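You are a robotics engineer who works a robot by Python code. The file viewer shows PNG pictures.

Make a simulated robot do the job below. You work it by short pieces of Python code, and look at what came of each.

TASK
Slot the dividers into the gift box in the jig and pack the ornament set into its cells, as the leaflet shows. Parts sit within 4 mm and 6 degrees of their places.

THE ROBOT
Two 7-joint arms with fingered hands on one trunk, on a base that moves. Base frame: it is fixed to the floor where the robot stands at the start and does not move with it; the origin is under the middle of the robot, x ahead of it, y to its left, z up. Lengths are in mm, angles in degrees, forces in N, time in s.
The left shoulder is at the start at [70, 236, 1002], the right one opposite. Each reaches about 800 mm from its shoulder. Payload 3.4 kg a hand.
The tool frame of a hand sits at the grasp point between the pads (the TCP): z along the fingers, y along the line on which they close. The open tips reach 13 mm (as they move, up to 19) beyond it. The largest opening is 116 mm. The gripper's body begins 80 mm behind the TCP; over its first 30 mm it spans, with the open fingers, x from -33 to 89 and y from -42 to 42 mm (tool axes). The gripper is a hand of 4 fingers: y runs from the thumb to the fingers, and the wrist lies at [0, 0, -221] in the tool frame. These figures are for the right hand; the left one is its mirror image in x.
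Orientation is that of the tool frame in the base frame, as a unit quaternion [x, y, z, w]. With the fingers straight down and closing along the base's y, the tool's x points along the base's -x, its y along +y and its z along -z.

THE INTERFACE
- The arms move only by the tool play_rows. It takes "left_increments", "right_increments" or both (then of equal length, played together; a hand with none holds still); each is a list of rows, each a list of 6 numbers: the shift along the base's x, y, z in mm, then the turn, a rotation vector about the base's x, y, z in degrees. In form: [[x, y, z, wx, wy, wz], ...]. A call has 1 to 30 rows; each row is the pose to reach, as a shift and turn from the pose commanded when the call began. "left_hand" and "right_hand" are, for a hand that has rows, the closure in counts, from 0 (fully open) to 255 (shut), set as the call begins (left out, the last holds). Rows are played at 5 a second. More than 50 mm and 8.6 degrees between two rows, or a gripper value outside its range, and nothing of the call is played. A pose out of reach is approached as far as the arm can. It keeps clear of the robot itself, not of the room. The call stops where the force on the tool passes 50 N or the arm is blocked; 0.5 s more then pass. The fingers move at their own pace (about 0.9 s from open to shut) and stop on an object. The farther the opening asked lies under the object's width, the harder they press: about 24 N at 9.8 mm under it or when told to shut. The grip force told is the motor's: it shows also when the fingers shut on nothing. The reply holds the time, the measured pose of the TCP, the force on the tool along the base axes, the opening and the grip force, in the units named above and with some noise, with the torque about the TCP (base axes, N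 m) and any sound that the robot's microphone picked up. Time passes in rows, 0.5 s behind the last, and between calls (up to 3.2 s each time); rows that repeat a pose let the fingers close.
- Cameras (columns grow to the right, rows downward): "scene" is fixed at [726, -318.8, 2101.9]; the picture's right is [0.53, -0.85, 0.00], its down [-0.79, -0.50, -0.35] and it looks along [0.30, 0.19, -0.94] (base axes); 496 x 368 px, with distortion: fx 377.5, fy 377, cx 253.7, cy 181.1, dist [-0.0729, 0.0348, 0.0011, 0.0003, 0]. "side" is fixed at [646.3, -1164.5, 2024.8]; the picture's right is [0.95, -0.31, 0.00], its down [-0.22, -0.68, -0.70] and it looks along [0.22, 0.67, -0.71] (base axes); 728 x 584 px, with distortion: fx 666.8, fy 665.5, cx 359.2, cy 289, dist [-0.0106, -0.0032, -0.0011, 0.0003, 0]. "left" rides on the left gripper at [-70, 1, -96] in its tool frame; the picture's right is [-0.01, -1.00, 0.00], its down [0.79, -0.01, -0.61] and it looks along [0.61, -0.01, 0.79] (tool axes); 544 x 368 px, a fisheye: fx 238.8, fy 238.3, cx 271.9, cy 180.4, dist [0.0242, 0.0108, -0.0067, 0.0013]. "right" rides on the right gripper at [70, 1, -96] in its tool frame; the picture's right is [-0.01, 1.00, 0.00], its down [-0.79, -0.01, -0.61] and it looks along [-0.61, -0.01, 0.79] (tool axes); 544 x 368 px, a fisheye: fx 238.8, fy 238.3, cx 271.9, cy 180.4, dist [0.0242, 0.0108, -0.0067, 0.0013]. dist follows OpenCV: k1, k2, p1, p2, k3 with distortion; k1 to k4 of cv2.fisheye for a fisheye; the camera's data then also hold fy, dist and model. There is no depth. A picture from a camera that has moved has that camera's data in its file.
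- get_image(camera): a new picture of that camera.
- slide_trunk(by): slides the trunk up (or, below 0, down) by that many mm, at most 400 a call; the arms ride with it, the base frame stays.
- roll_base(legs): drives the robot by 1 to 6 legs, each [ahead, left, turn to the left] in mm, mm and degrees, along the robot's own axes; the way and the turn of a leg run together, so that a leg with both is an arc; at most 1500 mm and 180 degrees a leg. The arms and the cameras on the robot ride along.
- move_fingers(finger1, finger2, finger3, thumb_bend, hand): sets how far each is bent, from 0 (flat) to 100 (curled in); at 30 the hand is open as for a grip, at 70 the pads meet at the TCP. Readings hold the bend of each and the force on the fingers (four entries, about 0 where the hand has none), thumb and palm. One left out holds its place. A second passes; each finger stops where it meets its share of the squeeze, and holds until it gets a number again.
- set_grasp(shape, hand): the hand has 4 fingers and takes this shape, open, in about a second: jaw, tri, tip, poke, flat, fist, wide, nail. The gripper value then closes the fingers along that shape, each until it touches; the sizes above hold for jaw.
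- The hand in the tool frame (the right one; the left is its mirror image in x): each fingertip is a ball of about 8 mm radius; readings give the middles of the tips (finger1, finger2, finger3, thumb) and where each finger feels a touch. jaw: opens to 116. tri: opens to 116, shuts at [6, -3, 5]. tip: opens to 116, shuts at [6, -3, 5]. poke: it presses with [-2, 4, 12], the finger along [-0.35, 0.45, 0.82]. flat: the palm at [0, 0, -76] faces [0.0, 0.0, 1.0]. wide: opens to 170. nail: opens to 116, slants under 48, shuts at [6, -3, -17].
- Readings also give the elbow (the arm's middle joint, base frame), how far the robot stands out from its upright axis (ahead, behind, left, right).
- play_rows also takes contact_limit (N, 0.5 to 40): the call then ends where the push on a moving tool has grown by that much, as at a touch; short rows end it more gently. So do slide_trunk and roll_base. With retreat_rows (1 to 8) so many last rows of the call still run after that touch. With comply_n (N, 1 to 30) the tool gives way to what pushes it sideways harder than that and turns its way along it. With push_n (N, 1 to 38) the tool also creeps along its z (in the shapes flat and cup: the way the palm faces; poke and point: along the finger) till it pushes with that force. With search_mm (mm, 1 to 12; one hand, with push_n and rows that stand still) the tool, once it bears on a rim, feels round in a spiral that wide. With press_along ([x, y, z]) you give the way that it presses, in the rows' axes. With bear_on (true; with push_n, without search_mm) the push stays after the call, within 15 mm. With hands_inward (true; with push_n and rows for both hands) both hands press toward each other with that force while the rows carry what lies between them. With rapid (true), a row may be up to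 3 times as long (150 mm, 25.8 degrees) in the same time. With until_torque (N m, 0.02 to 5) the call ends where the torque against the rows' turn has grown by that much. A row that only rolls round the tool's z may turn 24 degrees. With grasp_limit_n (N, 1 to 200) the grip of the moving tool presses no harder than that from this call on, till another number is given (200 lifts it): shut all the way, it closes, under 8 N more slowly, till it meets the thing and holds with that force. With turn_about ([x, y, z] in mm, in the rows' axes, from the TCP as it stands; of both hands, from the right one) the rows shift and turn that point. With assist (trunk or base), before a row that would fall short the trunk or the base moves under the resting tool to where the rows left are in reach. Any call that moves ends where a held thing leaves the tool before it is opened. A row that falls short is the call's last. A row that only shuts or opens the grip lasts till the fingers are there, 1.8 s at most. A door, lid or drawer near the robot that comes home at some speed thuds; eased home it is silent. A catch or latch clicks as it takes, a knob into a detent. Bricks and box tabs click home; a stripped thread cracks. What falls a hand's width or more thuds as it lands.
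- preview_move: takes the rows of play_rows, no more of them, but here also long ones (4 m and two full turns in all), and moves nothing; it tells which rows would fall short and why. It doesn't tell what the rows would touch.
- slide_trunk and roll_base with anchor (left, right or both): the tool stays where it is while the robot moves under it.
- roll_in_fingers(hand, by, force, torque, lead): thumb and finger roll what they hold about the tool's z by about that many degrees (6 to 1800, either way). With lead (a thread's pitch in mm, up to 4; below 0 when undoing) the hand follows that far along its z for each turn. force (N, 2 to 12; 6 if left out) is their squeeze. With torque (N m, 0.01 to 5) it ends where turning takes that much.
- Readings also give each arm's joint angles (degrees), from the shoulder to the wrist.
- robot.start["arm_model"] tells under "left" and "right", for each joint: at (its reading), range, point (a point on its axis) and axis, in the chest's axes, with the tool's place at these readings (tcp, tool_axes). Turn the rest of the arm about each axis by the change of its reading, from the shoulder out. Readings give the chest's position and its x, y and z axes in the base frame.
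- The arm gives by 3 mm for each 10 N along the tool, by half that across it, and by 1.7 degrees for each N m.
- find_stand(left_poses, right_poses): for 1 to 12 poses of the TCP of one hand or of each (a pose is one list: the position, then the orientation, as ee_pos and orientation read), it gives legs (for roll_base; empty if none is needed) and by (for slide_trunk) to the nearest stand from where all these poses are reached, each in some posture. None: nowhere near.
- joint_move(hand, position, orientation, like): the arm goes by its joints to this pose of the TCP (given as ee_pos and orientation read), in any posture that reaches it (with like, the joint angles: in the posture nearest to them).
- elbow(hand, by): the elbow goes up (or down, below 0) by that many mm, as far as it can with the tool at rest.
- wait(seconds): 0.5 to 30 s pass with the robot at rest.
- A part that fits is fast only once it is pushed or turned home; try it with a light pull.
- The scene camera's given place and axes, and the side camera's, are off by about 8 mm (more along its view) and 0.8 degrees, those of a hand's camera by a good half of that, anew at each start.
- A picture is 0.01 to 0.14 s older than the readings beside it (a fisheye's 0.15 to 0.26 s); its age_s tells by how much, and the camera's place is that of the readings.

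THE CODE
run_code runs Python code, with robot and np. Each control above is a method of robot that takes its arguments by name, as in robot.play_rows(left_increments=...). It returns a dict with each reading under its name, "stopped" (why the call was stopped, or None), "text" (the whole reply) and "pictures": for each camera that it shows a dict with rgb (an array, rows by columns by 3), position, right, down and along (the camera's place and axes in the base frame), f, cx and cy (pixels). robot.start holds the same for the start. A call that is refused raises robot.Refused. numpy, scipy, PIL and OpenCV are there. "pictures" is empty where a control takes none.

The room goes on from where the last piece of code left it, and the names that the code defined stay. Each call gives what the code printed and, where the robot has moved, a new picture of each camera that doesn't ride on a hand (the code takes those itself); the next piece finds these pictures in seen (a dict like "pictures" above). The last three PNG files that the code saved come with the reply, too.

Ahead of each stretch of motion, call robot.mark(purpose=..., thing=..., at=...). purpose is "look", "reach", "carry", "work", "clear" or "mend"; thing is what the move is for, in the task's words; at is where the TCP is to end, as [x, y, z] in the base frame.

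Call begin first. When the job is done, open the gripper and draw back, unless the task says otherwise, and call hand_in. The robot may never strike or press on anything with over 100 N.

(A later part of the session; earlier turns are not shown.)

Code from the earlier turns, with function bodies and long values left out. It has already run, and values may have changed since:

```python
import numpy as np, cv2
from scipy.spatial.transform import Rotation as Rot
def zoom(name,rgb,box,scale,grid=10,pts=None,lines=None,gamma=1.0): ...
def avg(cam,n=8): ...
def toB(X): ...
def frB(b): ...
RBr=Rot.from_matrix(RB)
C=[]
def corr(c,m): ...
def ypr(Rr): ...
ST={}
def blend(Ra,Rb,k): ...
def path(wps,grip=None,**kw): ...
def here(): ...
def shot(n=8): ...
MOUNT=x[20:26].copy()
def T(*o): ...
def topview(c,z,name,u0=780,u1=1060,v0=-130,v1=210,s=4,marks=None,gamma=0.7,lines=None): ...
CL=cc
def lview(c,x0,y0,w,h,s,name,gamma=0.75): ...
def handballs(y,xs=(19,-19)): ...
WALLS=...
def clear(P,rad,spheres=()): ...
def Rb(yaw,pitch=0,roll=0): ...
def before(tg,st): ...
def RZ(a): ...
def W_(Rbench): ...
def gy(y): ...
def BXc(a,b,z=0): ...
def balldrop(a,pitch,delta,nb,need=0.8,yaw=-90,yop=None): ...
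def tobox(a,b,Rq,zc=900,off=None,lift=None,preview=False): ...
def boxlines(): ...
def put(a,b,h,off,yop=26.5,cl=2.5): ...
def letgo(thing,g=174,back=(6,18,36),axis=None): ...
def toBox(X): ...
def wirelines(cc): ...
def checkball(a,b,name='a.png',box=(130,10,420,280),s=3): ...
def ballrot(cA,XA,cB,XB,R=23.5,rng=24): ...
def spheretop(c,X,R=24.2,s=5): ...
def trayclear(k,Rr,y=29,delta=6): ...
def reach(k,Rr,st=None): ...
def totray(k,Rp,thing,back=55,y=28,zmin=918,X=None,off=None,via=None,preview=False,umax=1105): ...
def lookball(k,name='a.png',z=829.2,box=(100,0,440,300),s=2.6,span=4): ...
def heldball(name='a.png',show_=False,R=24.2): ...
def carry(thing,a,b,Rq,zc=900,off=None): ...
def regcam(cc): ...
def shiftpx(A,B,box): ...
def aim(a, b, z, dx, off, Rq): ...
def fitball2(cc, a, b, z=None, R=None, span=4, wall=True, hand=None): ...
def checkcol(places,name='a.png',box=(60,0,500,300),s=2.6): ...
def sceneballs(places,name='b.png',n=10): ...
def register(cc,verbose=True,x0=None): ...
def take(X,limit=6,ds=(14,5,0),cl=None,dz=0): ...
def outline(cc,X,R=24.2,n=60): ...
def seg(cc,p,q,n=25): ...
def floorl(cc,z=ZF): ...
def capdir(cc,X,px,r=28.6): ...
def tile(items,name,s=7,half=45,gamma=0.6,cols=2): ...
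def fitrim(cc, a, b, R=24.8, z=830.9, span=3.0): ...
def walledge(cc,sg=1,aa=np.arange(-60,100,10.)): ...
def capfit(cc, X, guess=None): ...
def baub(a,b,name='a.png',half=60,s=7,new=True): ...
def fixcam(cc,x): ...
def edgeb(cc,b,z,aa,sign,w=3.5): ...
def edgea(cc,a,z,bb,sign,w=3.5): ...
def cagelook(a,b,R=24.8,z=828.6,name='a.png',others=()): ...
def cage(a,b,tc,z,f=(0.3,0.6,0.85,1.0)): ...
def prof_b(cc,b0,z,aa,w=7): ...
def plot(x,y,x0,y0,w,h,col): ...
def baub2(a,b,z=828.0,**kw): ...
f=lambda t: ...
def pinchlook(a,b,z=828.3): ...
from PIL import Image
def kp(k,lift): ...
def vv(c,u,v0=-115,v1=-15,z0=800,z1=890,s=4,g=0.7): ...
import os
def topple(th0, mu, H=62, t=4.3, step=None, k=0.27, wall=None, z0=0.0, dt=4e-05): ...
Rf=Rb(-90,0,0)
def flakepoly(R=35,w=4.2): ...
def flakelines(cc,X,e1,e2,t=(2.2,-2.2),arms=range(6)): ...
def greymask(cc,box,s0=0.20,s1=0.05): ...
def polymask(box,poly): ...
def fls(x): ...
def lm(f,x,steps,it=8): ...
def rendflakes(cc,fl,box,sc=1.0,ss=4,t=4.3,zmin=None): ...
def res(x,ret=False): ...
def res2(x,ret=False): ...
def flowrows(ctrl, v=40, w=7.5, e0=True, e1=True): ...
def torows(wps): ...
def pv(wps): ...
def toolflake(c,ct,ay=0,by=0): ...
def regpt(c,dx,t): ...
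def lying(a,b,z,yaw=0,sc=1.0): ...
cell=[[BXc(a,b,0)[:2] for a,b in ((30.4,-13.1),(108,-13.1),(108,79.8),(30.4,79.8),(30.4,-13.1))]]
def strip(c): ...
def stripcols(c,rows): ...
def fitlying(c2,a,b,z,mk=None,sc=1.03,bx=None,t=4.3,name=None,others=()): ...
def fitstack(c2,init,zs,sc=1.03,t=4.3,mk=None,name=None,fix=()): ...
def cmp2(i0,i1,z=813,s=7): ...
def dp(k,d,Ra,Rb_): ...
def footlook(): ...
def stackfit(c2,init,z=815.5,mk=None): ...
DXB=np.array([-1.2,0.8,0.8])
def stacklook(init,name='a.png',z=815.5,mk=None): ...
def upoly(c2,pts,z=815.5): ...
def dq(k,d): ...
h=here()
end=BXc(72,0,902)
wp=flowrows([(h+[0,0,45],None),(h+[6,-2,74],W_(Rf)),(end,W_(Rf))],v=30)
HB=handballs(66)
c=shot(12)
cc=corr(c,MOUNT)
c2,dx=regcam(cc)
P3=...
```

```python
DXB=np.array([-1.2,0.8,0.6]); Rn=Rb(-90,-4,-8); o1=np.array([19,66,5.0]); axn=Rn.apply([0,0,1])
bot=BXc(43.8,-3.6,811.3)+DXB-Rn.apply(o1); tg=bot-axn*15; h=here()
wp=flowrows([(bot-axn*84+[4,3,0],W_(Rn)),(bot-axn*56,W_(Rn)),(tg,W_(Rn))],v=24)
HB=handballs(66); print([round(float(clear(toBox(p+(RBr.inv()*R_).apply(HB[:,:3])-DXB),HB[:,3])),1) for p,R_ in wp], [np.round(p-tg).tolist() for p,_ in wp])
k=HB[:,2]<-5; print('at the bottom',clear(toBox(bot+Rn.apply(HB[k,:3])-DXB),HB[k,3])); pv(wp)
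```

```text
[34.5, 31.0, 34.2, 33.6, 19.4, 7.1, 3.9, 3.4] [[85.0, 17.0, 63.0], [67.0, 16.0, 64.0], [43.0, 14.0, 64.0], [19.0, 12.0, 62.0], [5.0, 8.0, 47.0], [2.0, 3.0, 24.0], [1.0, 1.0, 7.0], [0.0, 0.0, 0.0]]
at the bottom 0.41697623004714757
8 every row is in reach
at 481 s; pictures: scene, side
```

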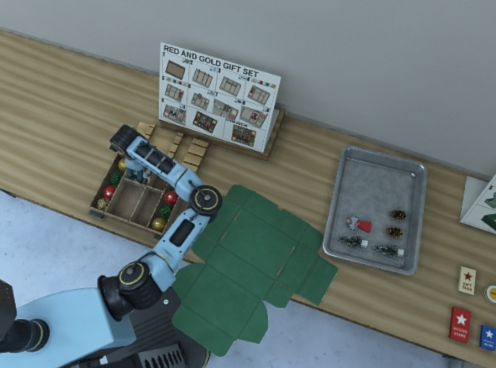

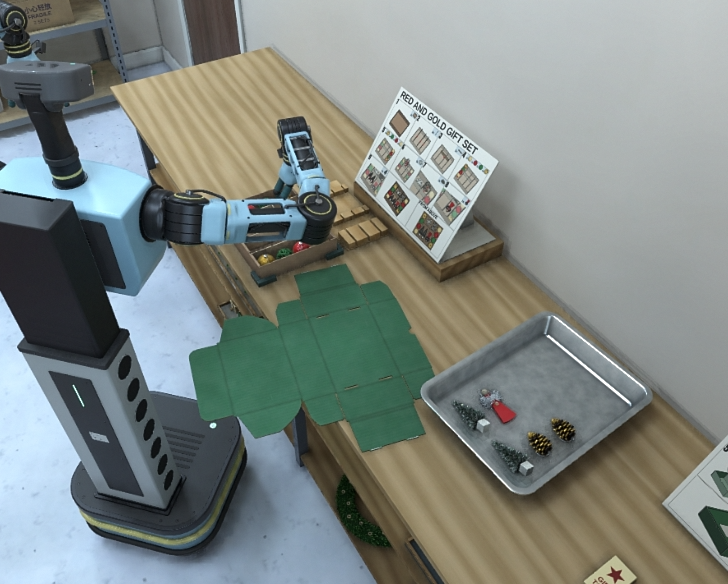

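```python
def clear2(P,rad,walls=None):
    out=[]
    for a0,a1,b0,b1,zt_ in (walls or WALLS[:-1]):
        d=np.sqrt(np.maximum(np.maximum(a0-P[:,0],P[:,0]-a1),0)**2+np.maximum(np.maximum(b0-P[:,1],P[:,1]-b1),0)**2+np.maximum(P[:,2]-zt_,0)**2)-rad; out.append(round(float(d.min()),1))
    return out
print(clear2(toBox(bot+Rn.apply(HB[:,:3])-DXB),HB[:,3]))
robot.mark(purpose='mend',thing='snowflake',at=frB(bot+[3.5,4,0]).tolist())
r=path(wp,grip=0)
```

```text
[50.8, 12.1, 125.7, 92.3, 65.1, 1.5, 30.6, 0.4]
t 483.5 stop None | est [894.7  20.8 839.1] [-89.85, -4.01, -7.91] meas [894.6  20.1 839.2] F [-0.3 -0.1  0.1] M [0.01, 0.03, -0.03] gap 115.2 grip 0.2 ff [0.0, 0.0, 0.0, 0.0, 0.0, 0.1]
   tips [[19.2, 65.9, 4.3], [-19.6, 66.0, 4.7], [-19.3, -66.4, 3.7], [18.3, -66.4, 3.8]] q [52.7, 59.6, -61.8, 109.3, 75.3, -99.0, 89.8] chest 1148.5 base [410.8 -67.9] 44.3
at 484 s; pictures: scene, side
```

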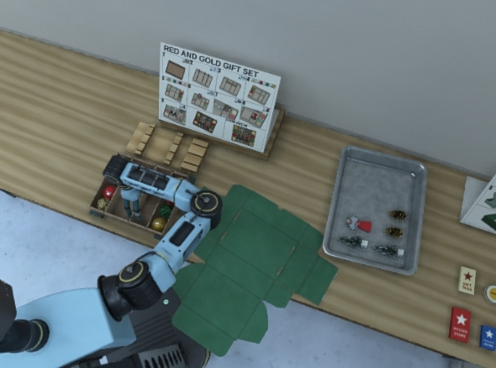

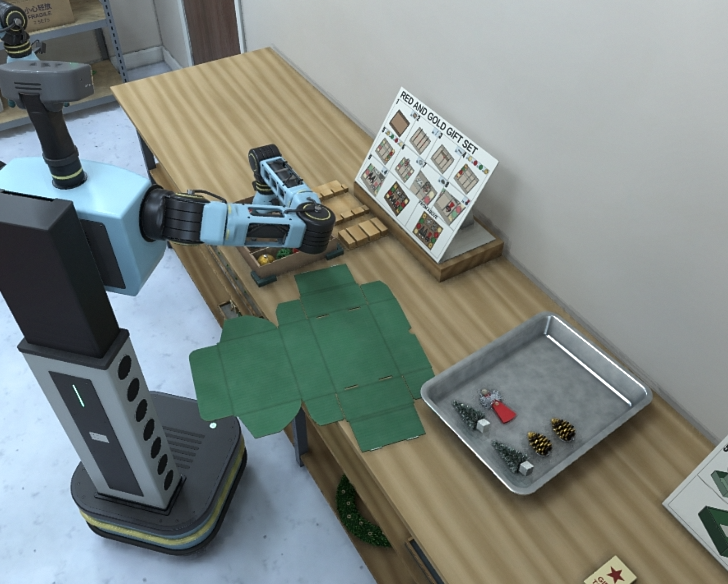

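```python
c,c2,dx,T_=stacklook(P3)
```

```text
shot 154
   register: da,db,dyaw,dz [-1.97, 2.58, -0.17, -0.6] {'a-108': (29, -0.0), 'a29': (13, 0.0), 'a108': (25, -0.1), 'b-81': (12, -0.1), 'b-14': (34, 0.0)}
tips [array([ 45.4,  -4.2, 828.2]), array([ 45.7, -42.7, 833.2]), array([-86.3, -41.7, 843.3]), array([-86.5,  -4.5, 838.1])] camera [ -9.6  64.  923.2]
at 484 s; pictures: a.png
```

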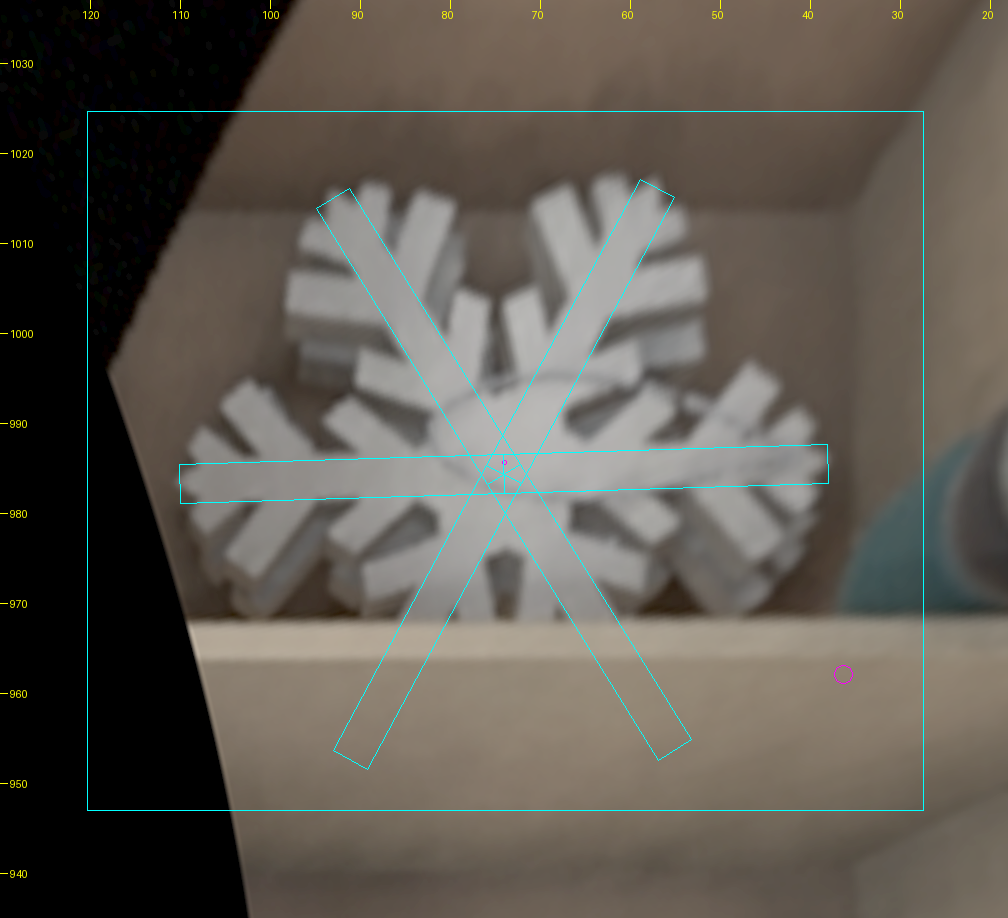

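```python
h=here(); d=np.array([0.0,1.0,-15.6])
r=path([(h+d*np.array([1,1,0.3]),W_(Rn)),(h+d*np.array([1,1,0.75]),W_(Rn)),(h+d,W_(Rn))],contact_limit=4); print(r.get('right_touch'))
```

```text
t 484.6 stop None | est [894.8  22.  823.9] [-89.84, -4.03, -7.87] meas [894.9  21.7 824.2] F [ 0.2  0.4 -0.1] M [0.02, 0.04, 0.01] gap 115.2 grip 0.1 ff [0.2, 0.0, 0.0, 0.0, 0.1, 0.0]
   tips [[19.2, 65.9, 4.3], [-19.6, 66.0, 4.7], [-19.3, -66.4, 3.7], [18.3, -66.4, 3.8]] q [51.4, 58.9, -62.6, 108.0, 73.8, -97.3, 89.3] chest 1148.5 base [410.8 -67.9] 44.3
None
at 485 s; pictures: scene, side
```

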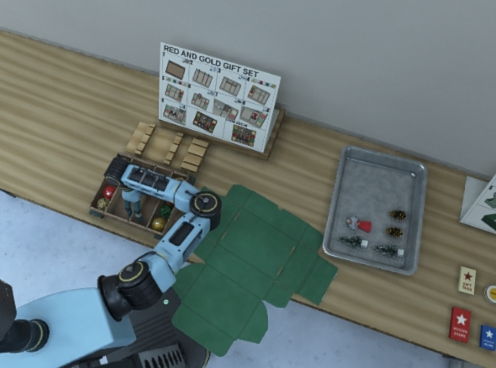

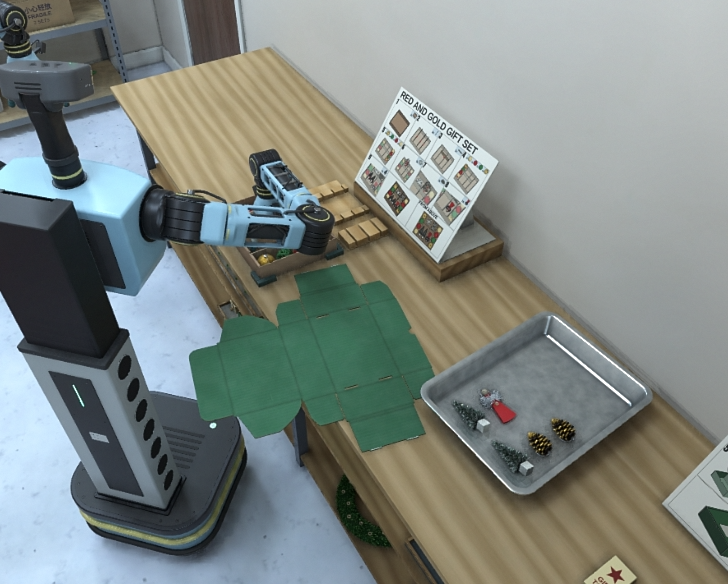

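```python
c,c2,dx,T_=stacklook(P3)
nn=np.array([-0.5,-0.866]); print('gap to the middle flake',(T_[0][:2]-P3[1,:2])@nn-32.2-7)
```

```text
shot 155
   register: da,db,dyaw,dz [-1.52, 2.23, -0.15, -0.38] {'a-108': (18, -0.0), 'a29': (11, -0.2), 'a108': (24, 0.1), 'b-81': (5, 0.4), 'b-14': (30, -0.0)}
tips [array([ 45.1,  -2.7, 812.8]), array([ 45.4, -41.1, 817.7]), array([-86.6, -40.2, 828. ]), array([-86.8,  -2.9, 822.7])] camera [ -9.9  65.5 907.9]
gap to the middle flake 1.2412417869312549
at 485 s; pictures: a.png
```

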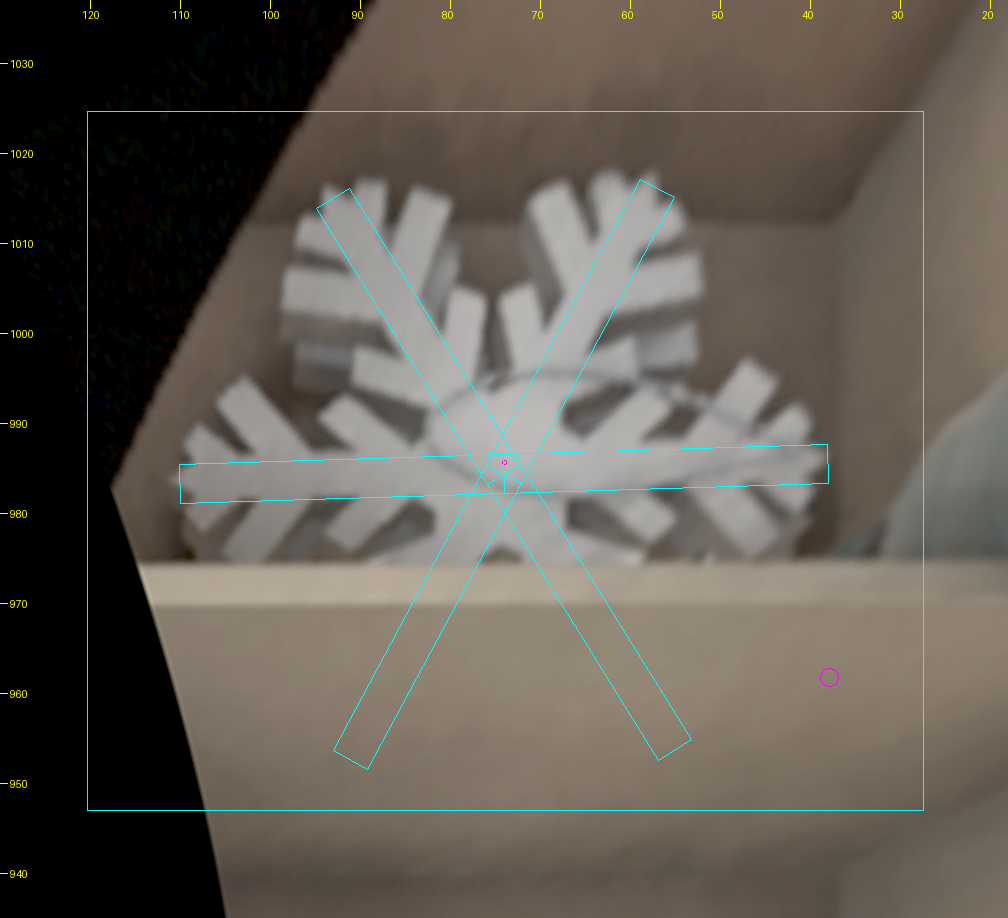

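```python
h=here(); d=np.array([2.0,1.6,0])
r=path([(h+d*k,W_(Rn)) for k in (0.5,1.0)]); print(r.get('right_touch'))
```

```text
t 485.4 stop None | est [896.2  24.  823.6] [-89.92, -4.05, -7.83] meas [895.9  24.1 823.6] F [ 0.2 -0.7  0.4] M [0.01, 0.02, -0.02] gap 115.2 grip 0.0 ff [0.1, 0.0, 0.1, 0.1, 0.0, 0.1]
   tips [[19.2, 65.9, 4.3], [-19.6, 66.0, 4.7], [-19.3, -66.4, 3.7], [18.3, -66.4, 3.8]] q [51.5, 58.4, -62.6, 107.3, 73.7, -97.3, 89.0] chest 1148.5 base [410.8 -67.9] 44.3
None
at 485 s; pictures: scene, side
```

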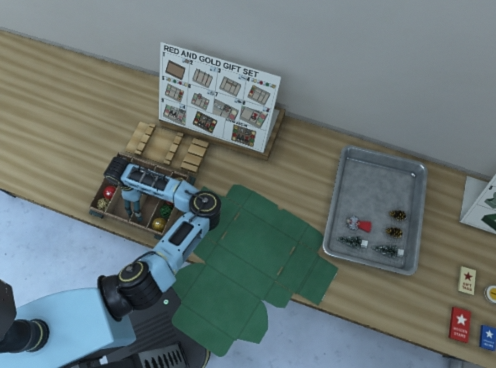

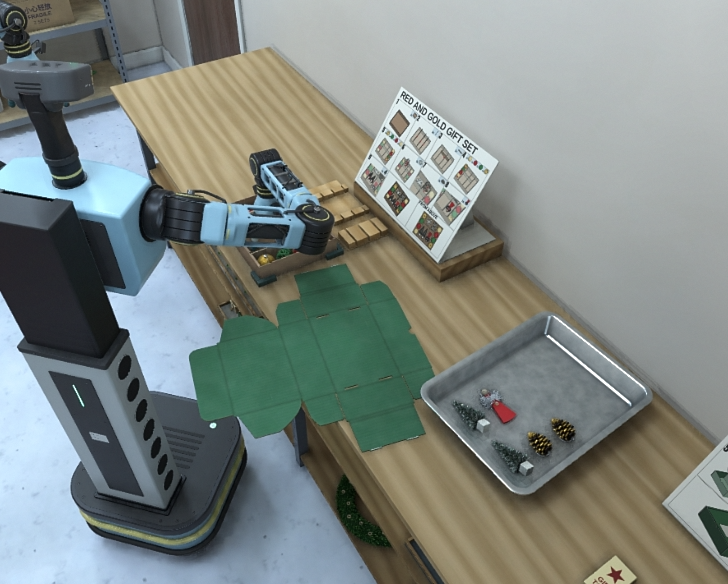

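```python
c,c2,dx,T_=stacklook(P3)
mk=[upoly(c2,[(112,977),(112,995),(100,1022),(46,1022),(36,995),(38,977)])]
c2p=regcam(corr(C[154],MOUNT))[0]
Pa=fitstack(c2p,P3,[805.3,809.5,813.7],mk=[upoly(c2p,[(112,977),(112,995),(100,1022),(46,1022),(36,995),(38,977)])],t=4.2)
Pb=fitstack(c2,P3+[[0,0,0],[1.3,1.5,0],[1.3,1.5,0]],[805.3,809.5,813.7],mk=mk,t=4.2); print(Pb-Pa)
```

```text
shot 156
   register: da,db,dyaw,dz [-1.36, 1.96, -0.31, 1.93] {'a-108': (18, 0.1), 'a29': (11, 0.0), 'a108': (23, -0.1), 'b-81': (3, -0.6), 'b-14': (28, -0.0)}
tips [array([ 46.4,  -0.3, 810.1]), array([ 46.7, -38.8, 815. ]), array([-85.3, -38. , 825.3]), array([-85.6,  -0.7, 820.1])] camera [ -8.7  67.7 905.3]
   register: da,db,dyaw,dz [-1.97, 2.58, -0.17, -0.6] {'a-108': (29, -0.0), 'a29': (13, 0.0), 'a108': (25, -0.1), 'b-81': (12, -0.1), 'b-14': (34, 0.0)}
   flakes [[72.7, 32.0, -2.7], [67.5, 32.1, -1.0], [68.8, 33.5, 1.7]] rms 21.23
   flakes [[72.9, 32.6, 0.7], [67.9, 33.7, -0.2], [70.1, 35.7, 1.9]] rms 23.27
[[0.1 0.5 3.5]
 [0.4 1.6 0.7]
 [1.3 2.2 0.2]]
at 485 s; pictures: a.png
```

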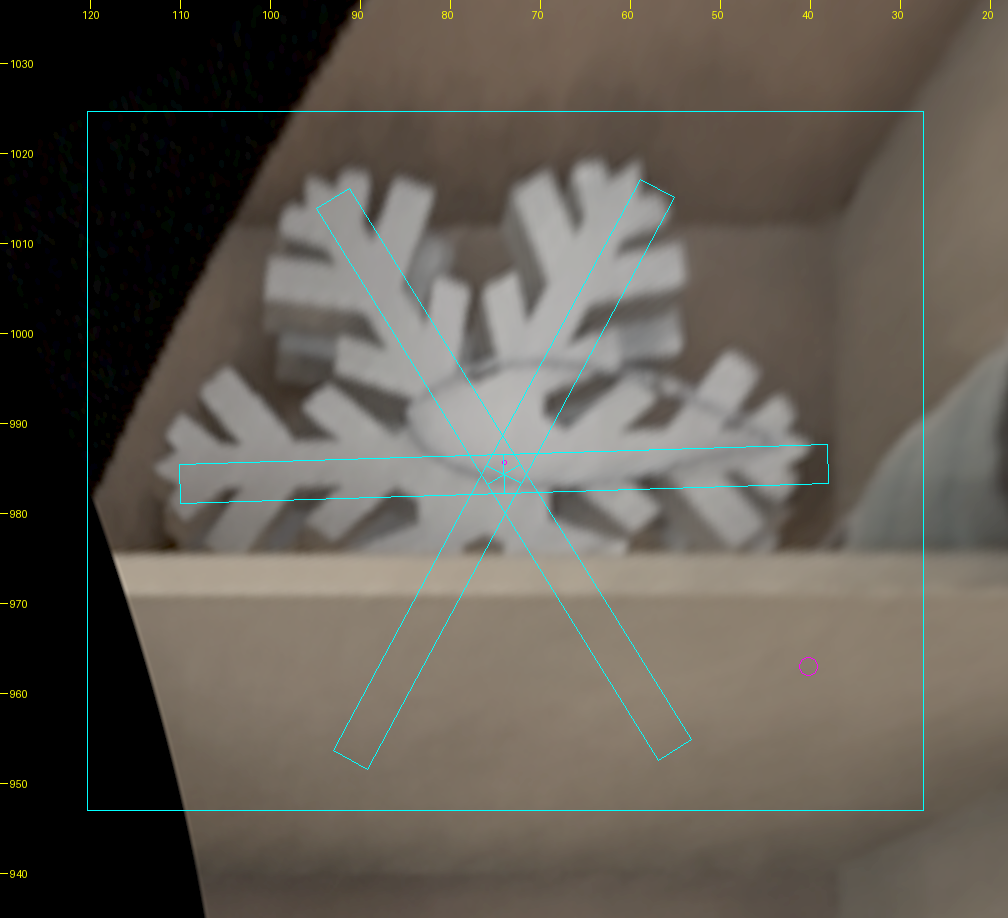

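```python
ims=[]
for i in (73,81):
    cc=corr(C[i],MOUNT); print(toB(cc['position']))
    topview(cc,823,'_t.png',u0=950,u1=1200,v0=-910,v1=-640,s=3.2,gamma=0.7); ims.append(np.array(Image.open('_t.png')))
os.remove('_t.png'); Image.fromarray(np.hstack(ims)).save('a.png')
Image.fromarray(np.hstack([C[73]['rgb'],C[81]['rgb']])).resize((1958,662),Image.LANCZOS).save('b.png')
sd=avg('side',14); zoom('c.png',sd['rgb'],(440,370,600,490),9,grid=10)
```

```text
[1144.3 -690.1  961.9]
[1136.9 -605.4  960.4]
at 485 s; pictures: a.png, b.png, c.png
```

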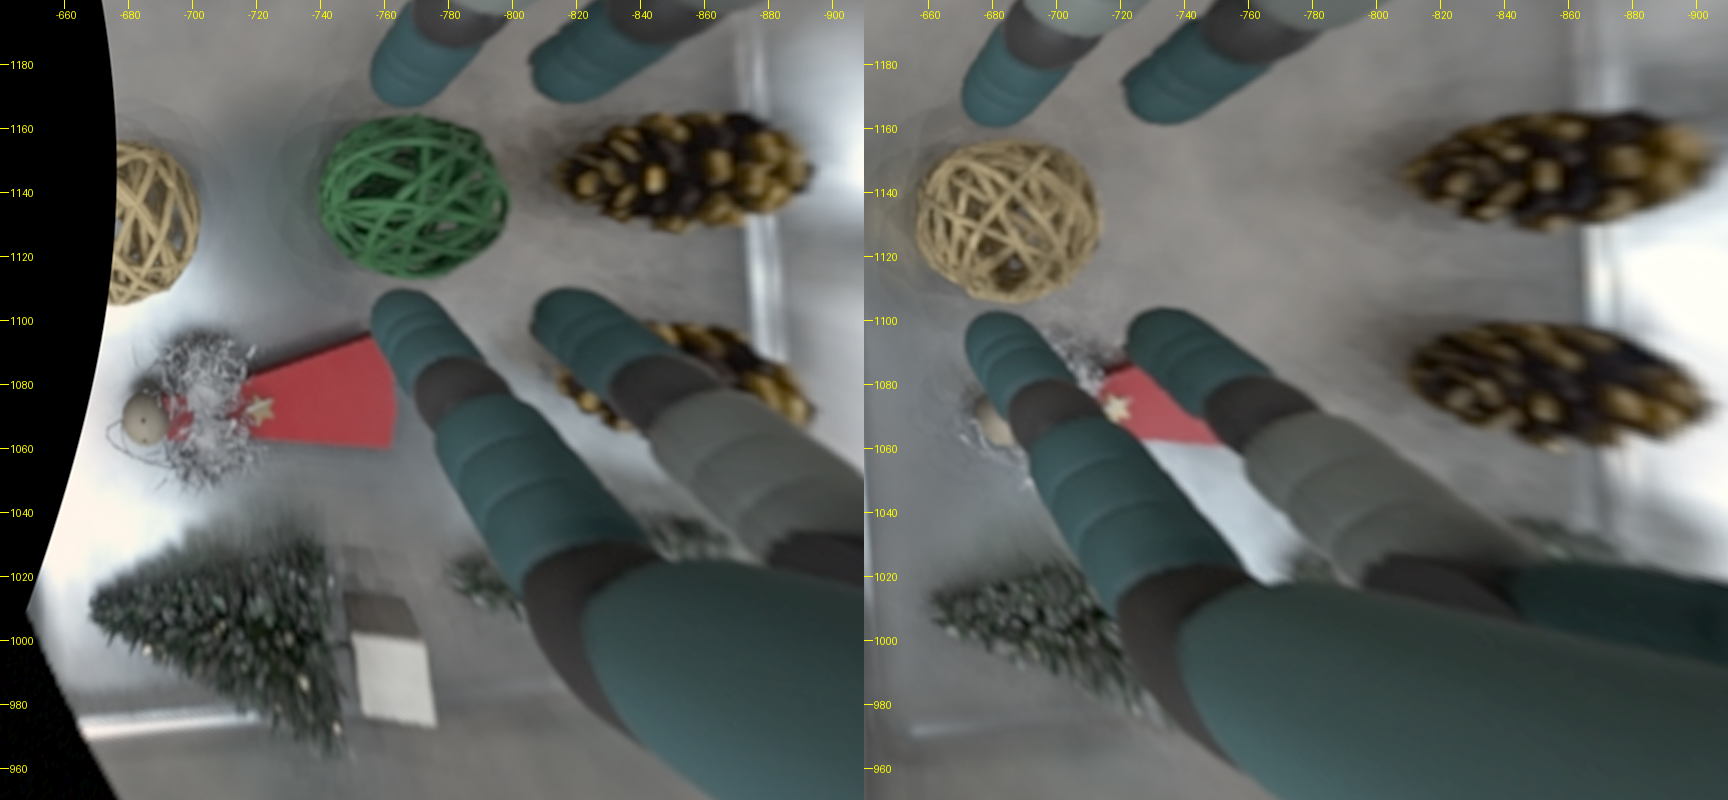

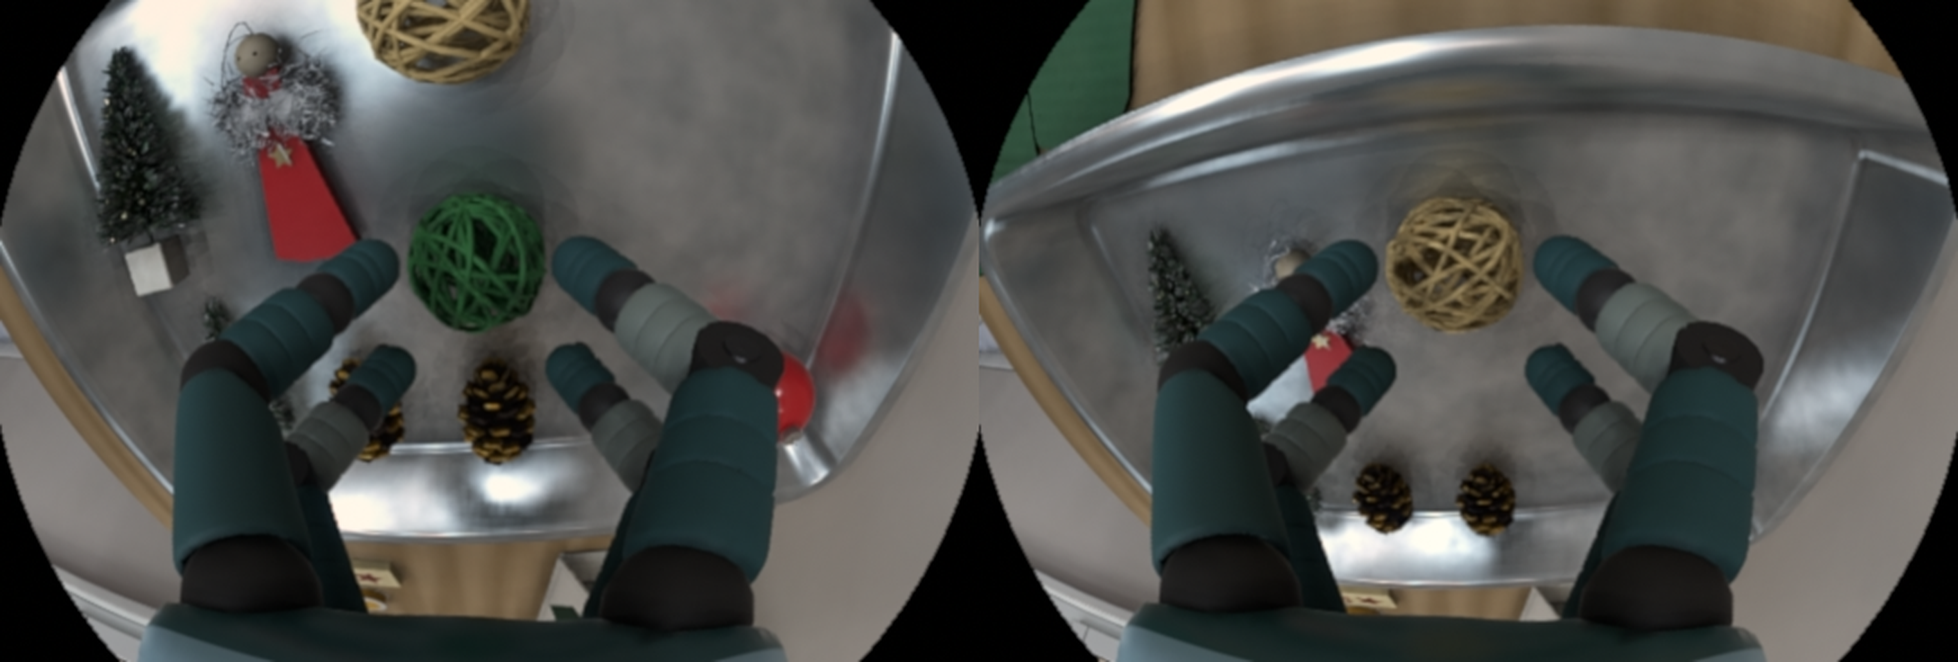

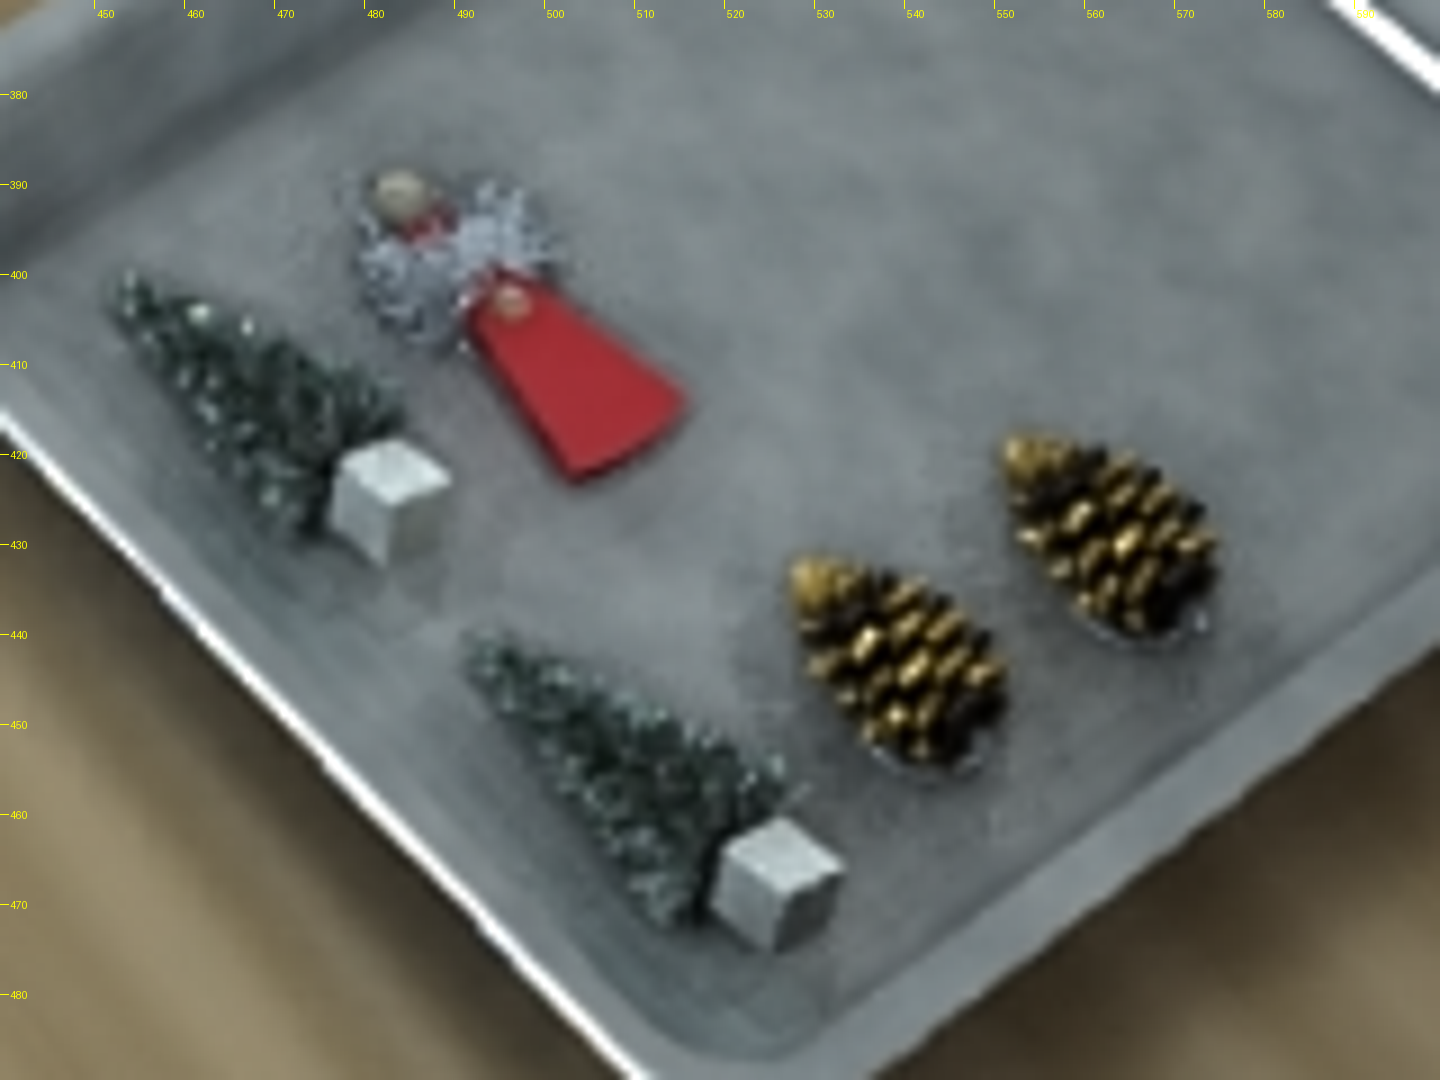

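```python
cl=corr(CL,MOUNT) if 'p' in CL else CL
im=lview(CL,150,75,200,150,1,'_t.png')
for nm in ('x0','y0'): print(nm,globals().get(nm))
im=lview(CL,-20,190,340,200,4,'a.png'); os.remove('_t.png')
```

```text
x0 None
y0 -89.17
at 485 s; pictures: a.png
```

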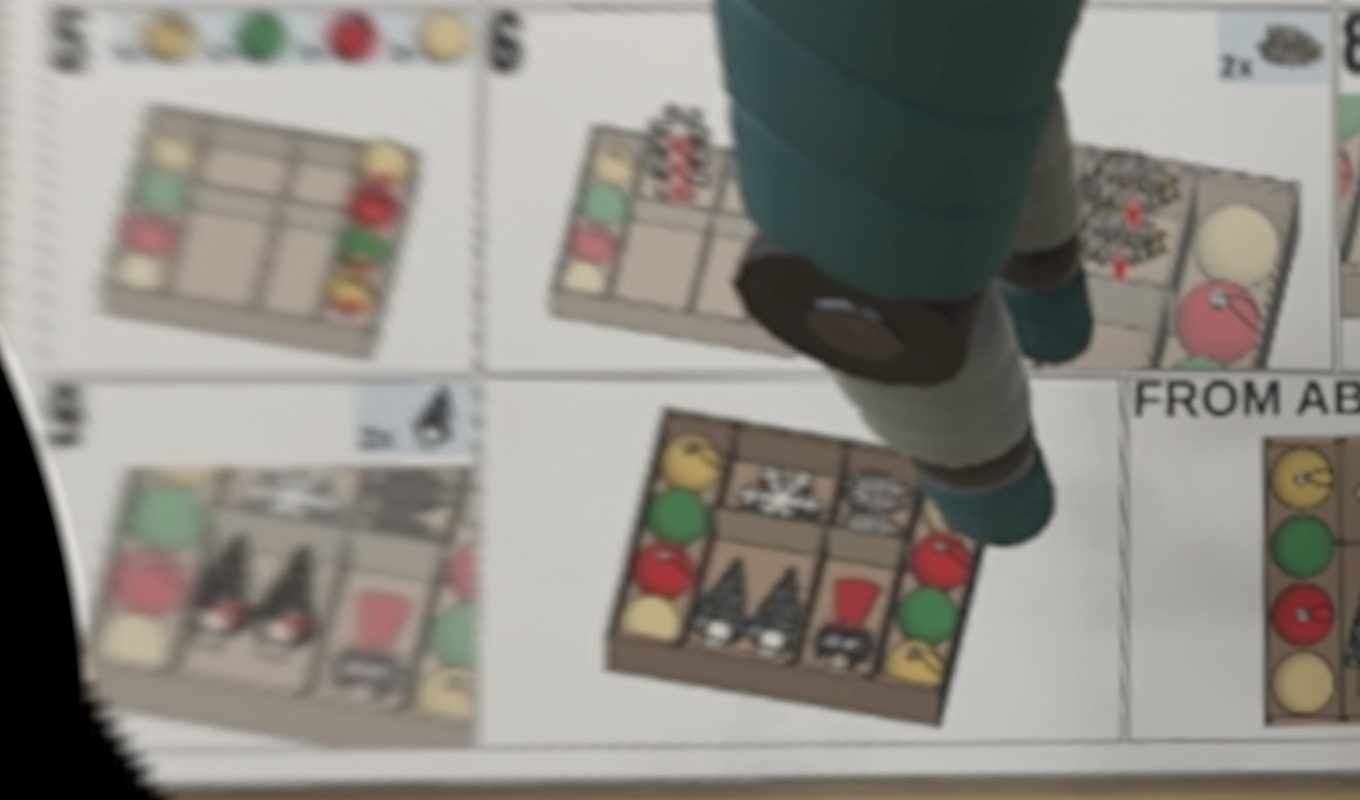

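```python
im=lview(CL,290,88,108,84,13,'a.png')
```

```text
at 485 s; pictures: a.png
```

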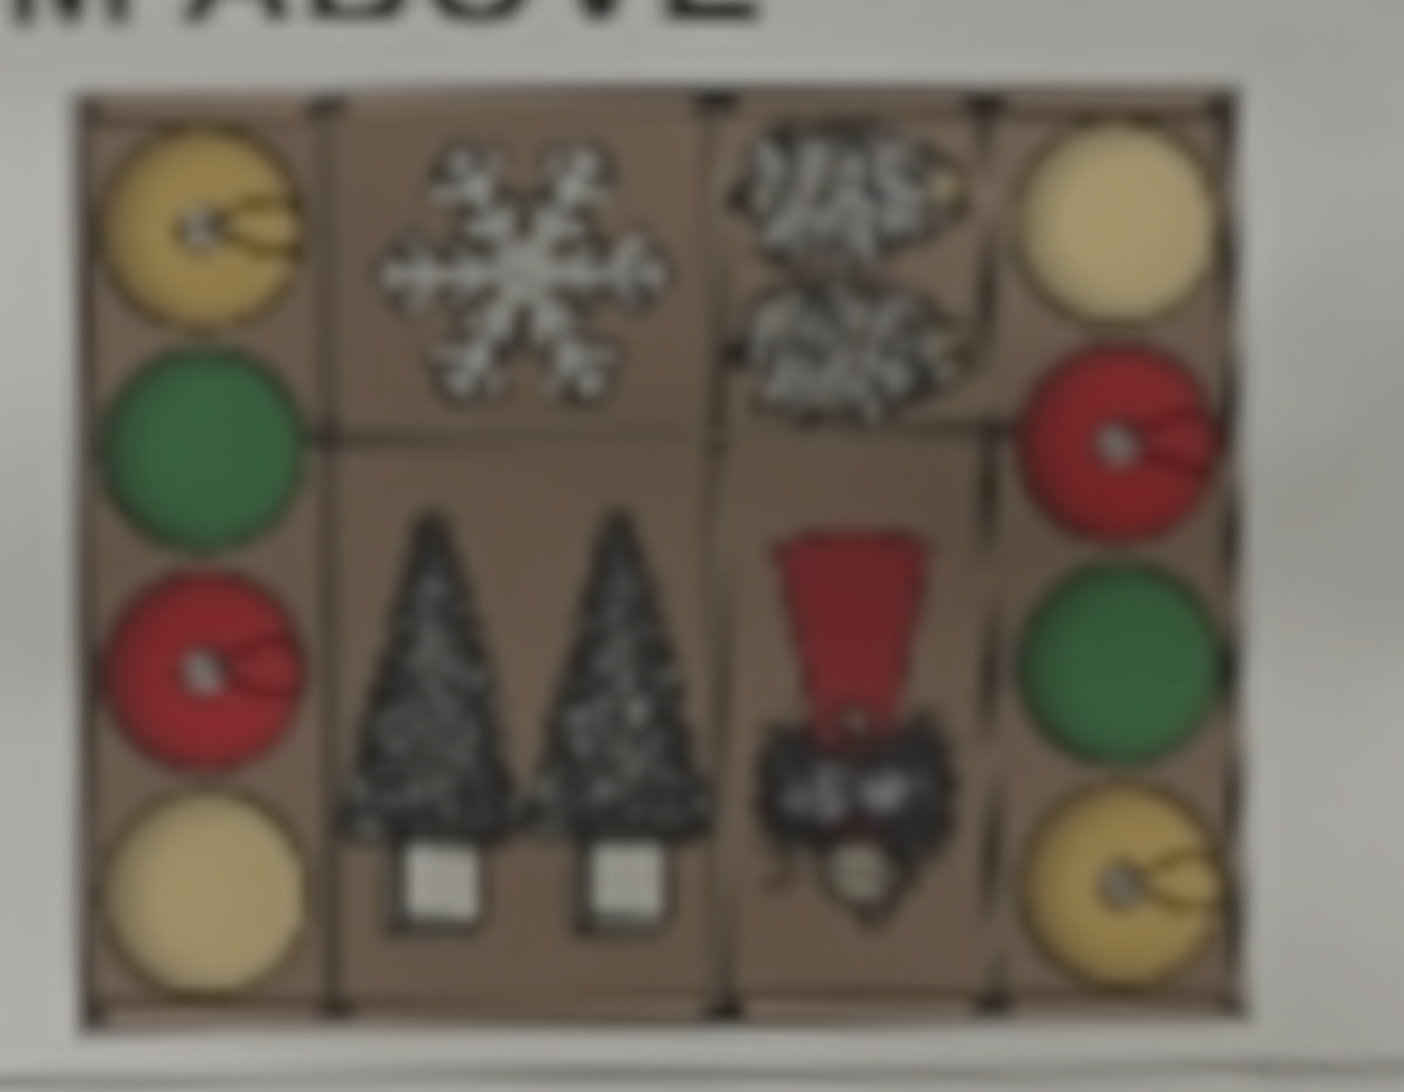

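```python
h=here(); end=BXc(66,-4,902)
robot.mark(purpose='clear',thing='snowflake',at=frB(end).tolist())
p1=h+[-0.8,-1.6,2.0]; p2=p1+[0,0,12]
wp=[(p1,ST['cR']),(p2,ST['cR'])]
save_=dict(ST); ST['cp']=frB(p2)
wp+=flowrows([(p2-axn*44,W_(Rn)),(p2-axn*66+[6,2,0],blend(W_(Rn),W_(Rf),0.5)),(end,W_(Rf))],v=30,e0=False); ST.update(save_)
HB=handballs(66); print([min(clear2(toBox(p+(RBr.inv()*R_).apply(HB[:,:3])-DXB),HB[:,3])) for p,R_ in wp])
r=path(wp[:4],quiet=True); r=path(wp[4:],grip=gy(36))
print([ (j['range']) for j in robot.start['arm_model']['right']['joints']] if 'joints' in robot.start['arm_model']['right'] else robot.start['arm_model']['right'].keys())
```

```text
[2.9, 3.7, 7.7, 26.1, 33.8, 31.0, 33.3, 35.6]
t 488.0 stop None | est [983.5  36.6 902. ] [-90.04, 0.07, 0.07] meas [983.9  36.6 902. ] F [0.2 0.3 0.7] M [0.0, 0.02, 0.02] gap 56.6 grip 0.0 ff [0.1, 0.0, 0.0, 0.1, 0.1, 0.0]
   tips [[18.7, 35.7, 4.5], [-19.4, 36.0, 4.8], [-18.7, -35.7, 4.6], [18.9, -35.4, 4.8]] q [58.8, 60.4, -54.9, 98.3, 76.1, -99.0, 76.6] chest 1148.5 base [410.8 -67.9] 44.3
dict_keys(['at', 'range', 'point', 'axis', 'slides', 'tcp', 'tool_axes'])
at 488 s; pictures: scene, side
```

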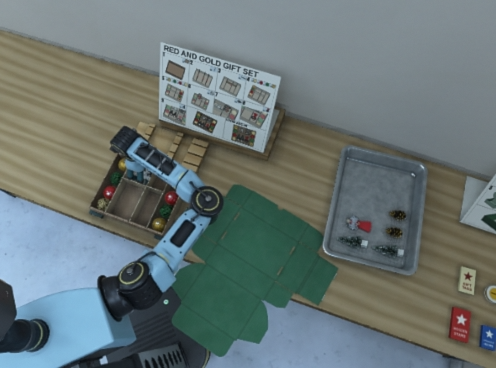

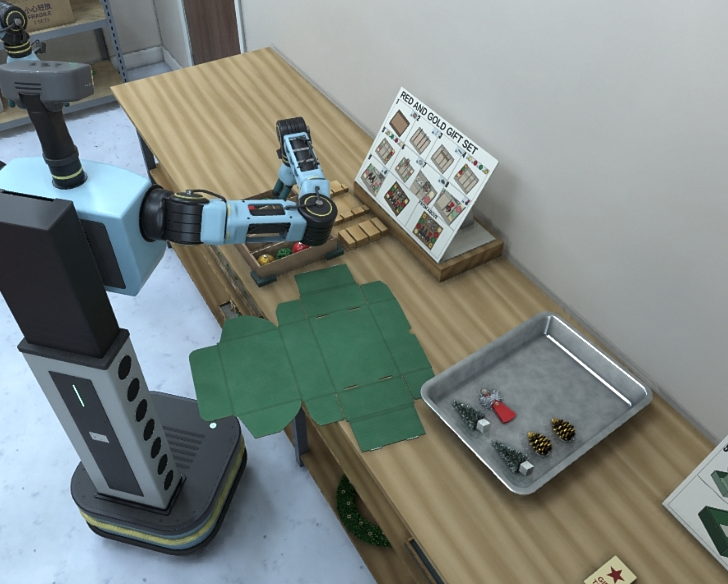

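```python
c=shot(12); cc=corr(c,MOUNT); c2,dx=regcam(cc); print(toBox(toB(c2['position'])))
print('far wall top',edgea(c2,108,856,[10,30,50,70],1),'cross top',edgea(c2,30.4,853.5,[0,20,40,60],-1),'long',edgeb(c2,-13.1,853.5,[40,55,70],-1),edgeb(c2,79.8,853.5,[45,60,80],1))
for ini in ([(71.7,32.2,-1.5),(66.9,34.4,-0.5),(69,35.7,1.9)],[(72.5,33,0),(66,33.5,0),(69,35.7,1.9)]):
    P3=fitstack(c2,ini,[805.3,809.5,813.7],name='b.png',t=4.2)
topview(c2,811.6,'a.png',u0=935,u1=1037,v0=18,v1=130,s=9,lines=cell,marks=[(*BXc(69.0,33.4)[:2],)],gamma=0.55)
```

```text
shot 157
   register: da,db,dyaw,dz [-1.3, 1.8, -0.1, 1.4] {'a-108': (41, 0.0), 'a29': (35, 0.8), 'a108': (56, -0.3), 'b-81': (14, -0.5), 'b-14': (40, -0.1), 'b81': (21, 0.3)}
[ 72.1  68.3 995.8]
far wall top [0.5 0.5 0.5 0.5] cross top [-0.8 -1.  -1.  -1. ] long [-0.4 -0.1  0.5] [nan nan nan]
   flakes [[72.4, 32.4, -1.9], [67.0, 34.7, -0.2], [69.3, 35.8, 2.0]] rms 12.99
   flakes [[72.4, 32.5, -1.9], [67.0, 34.8, -0.1], [69.3, 35.8, 2.0]] rms 12.88
at 488 s; pictures: b.png, a.png
```

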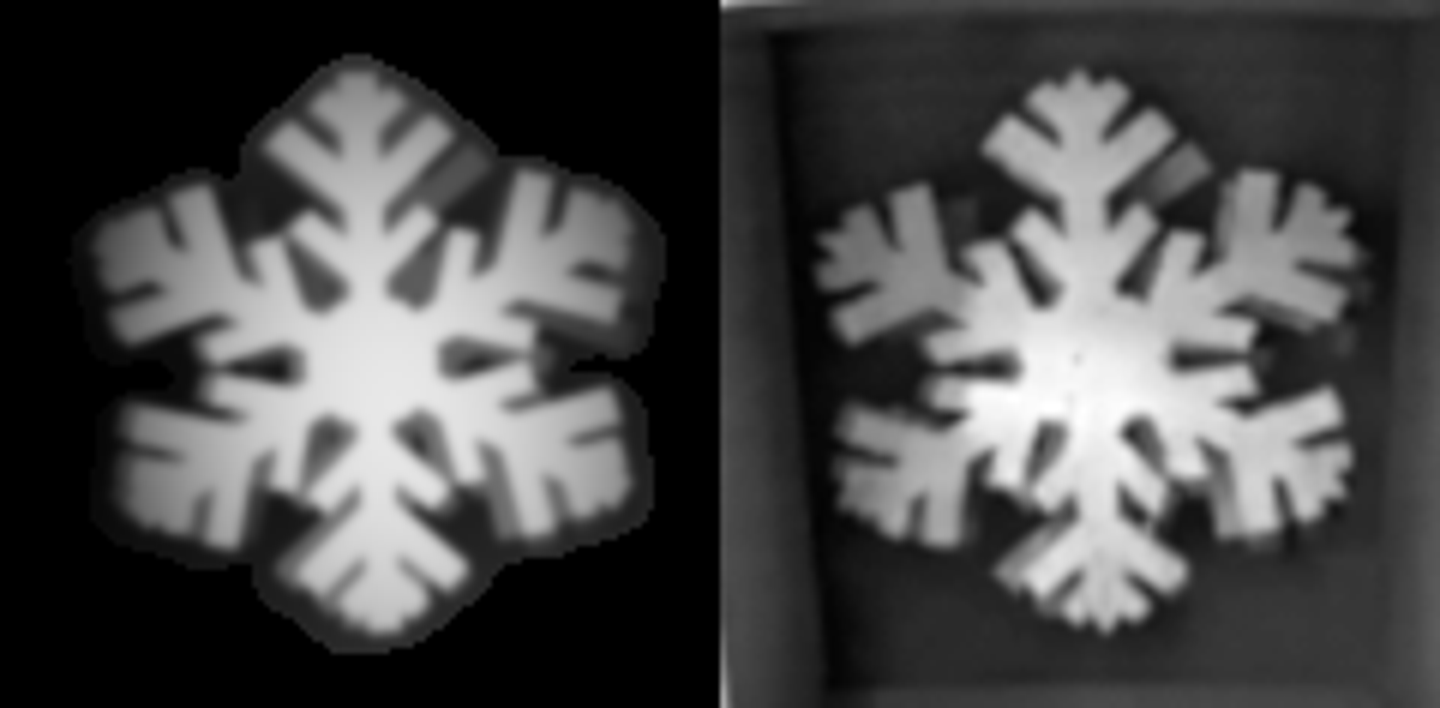

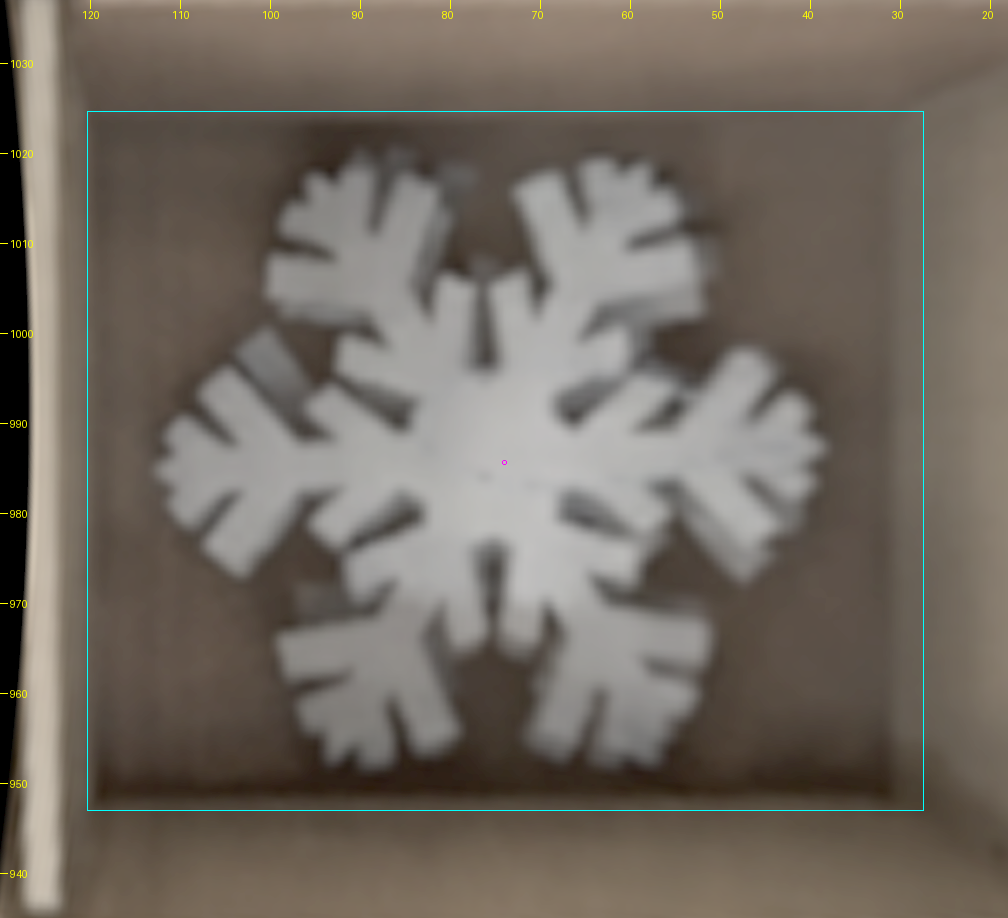

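```python
print(robot.start['arm_model']['right']['range'])
TRAYST=(495,-700)
def rollpath(tg,dyaw,zmid=None,v=45,w=17):
    # rows that only roll the upright hand while it travels
    h=here(); R0=ST['cR']; zt=R0.apply([0,0,1]); n=int(max(np.ceil(np.linalg.norm(tg-h)/v),np.ceil(abs(dyaw)/w)))
    st=np.cumsum([0.35,0.75]+[1]*max(0,n-2)+[0.7,0.3]); st/=st[-1]; out=[]
    for k in st:
        p=h+(tg-h)*k
        if zmid: p[2]+=zmid*np.sin(np.pi*k)
        out.append((p,Rot.from_rotvec(-zt*np.radians(dyaw*k))*R0))
    return out
hv=np.array([1140,-850,912.]); pre=before(hv,TRAYST); print(pre)
wp=rollpath(pre,180); pv(wp); print(ypr(wp[-1][1]), ypr(wp[5][1]))
def pose7(p,Rq): return list(frB(p))+list(W_(Rq).as_quat())
```

```text
[[-66.0, 170.0], [-23.0, 147.0], [-147.0, 147.0], [2.0, 144.0], [-164.0, 164.0], [-115.0, 115.0], [-172.0, 172.0]]
[1055.8 -217.9  912. ]
13 right hand would fall short: row 13 (row 13: joint 5, 7 at its end (1 is at the shoulder); short by 2.0 mm and 14.0 degrees; another posture of the arm reaches the last pose; with assist the robot looks for a place from which the rows are in reach)
[89.98, 0.03, 0.03] [-7.31, 0.03, 0.03]
at 488 s; pictures: scene, side
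```

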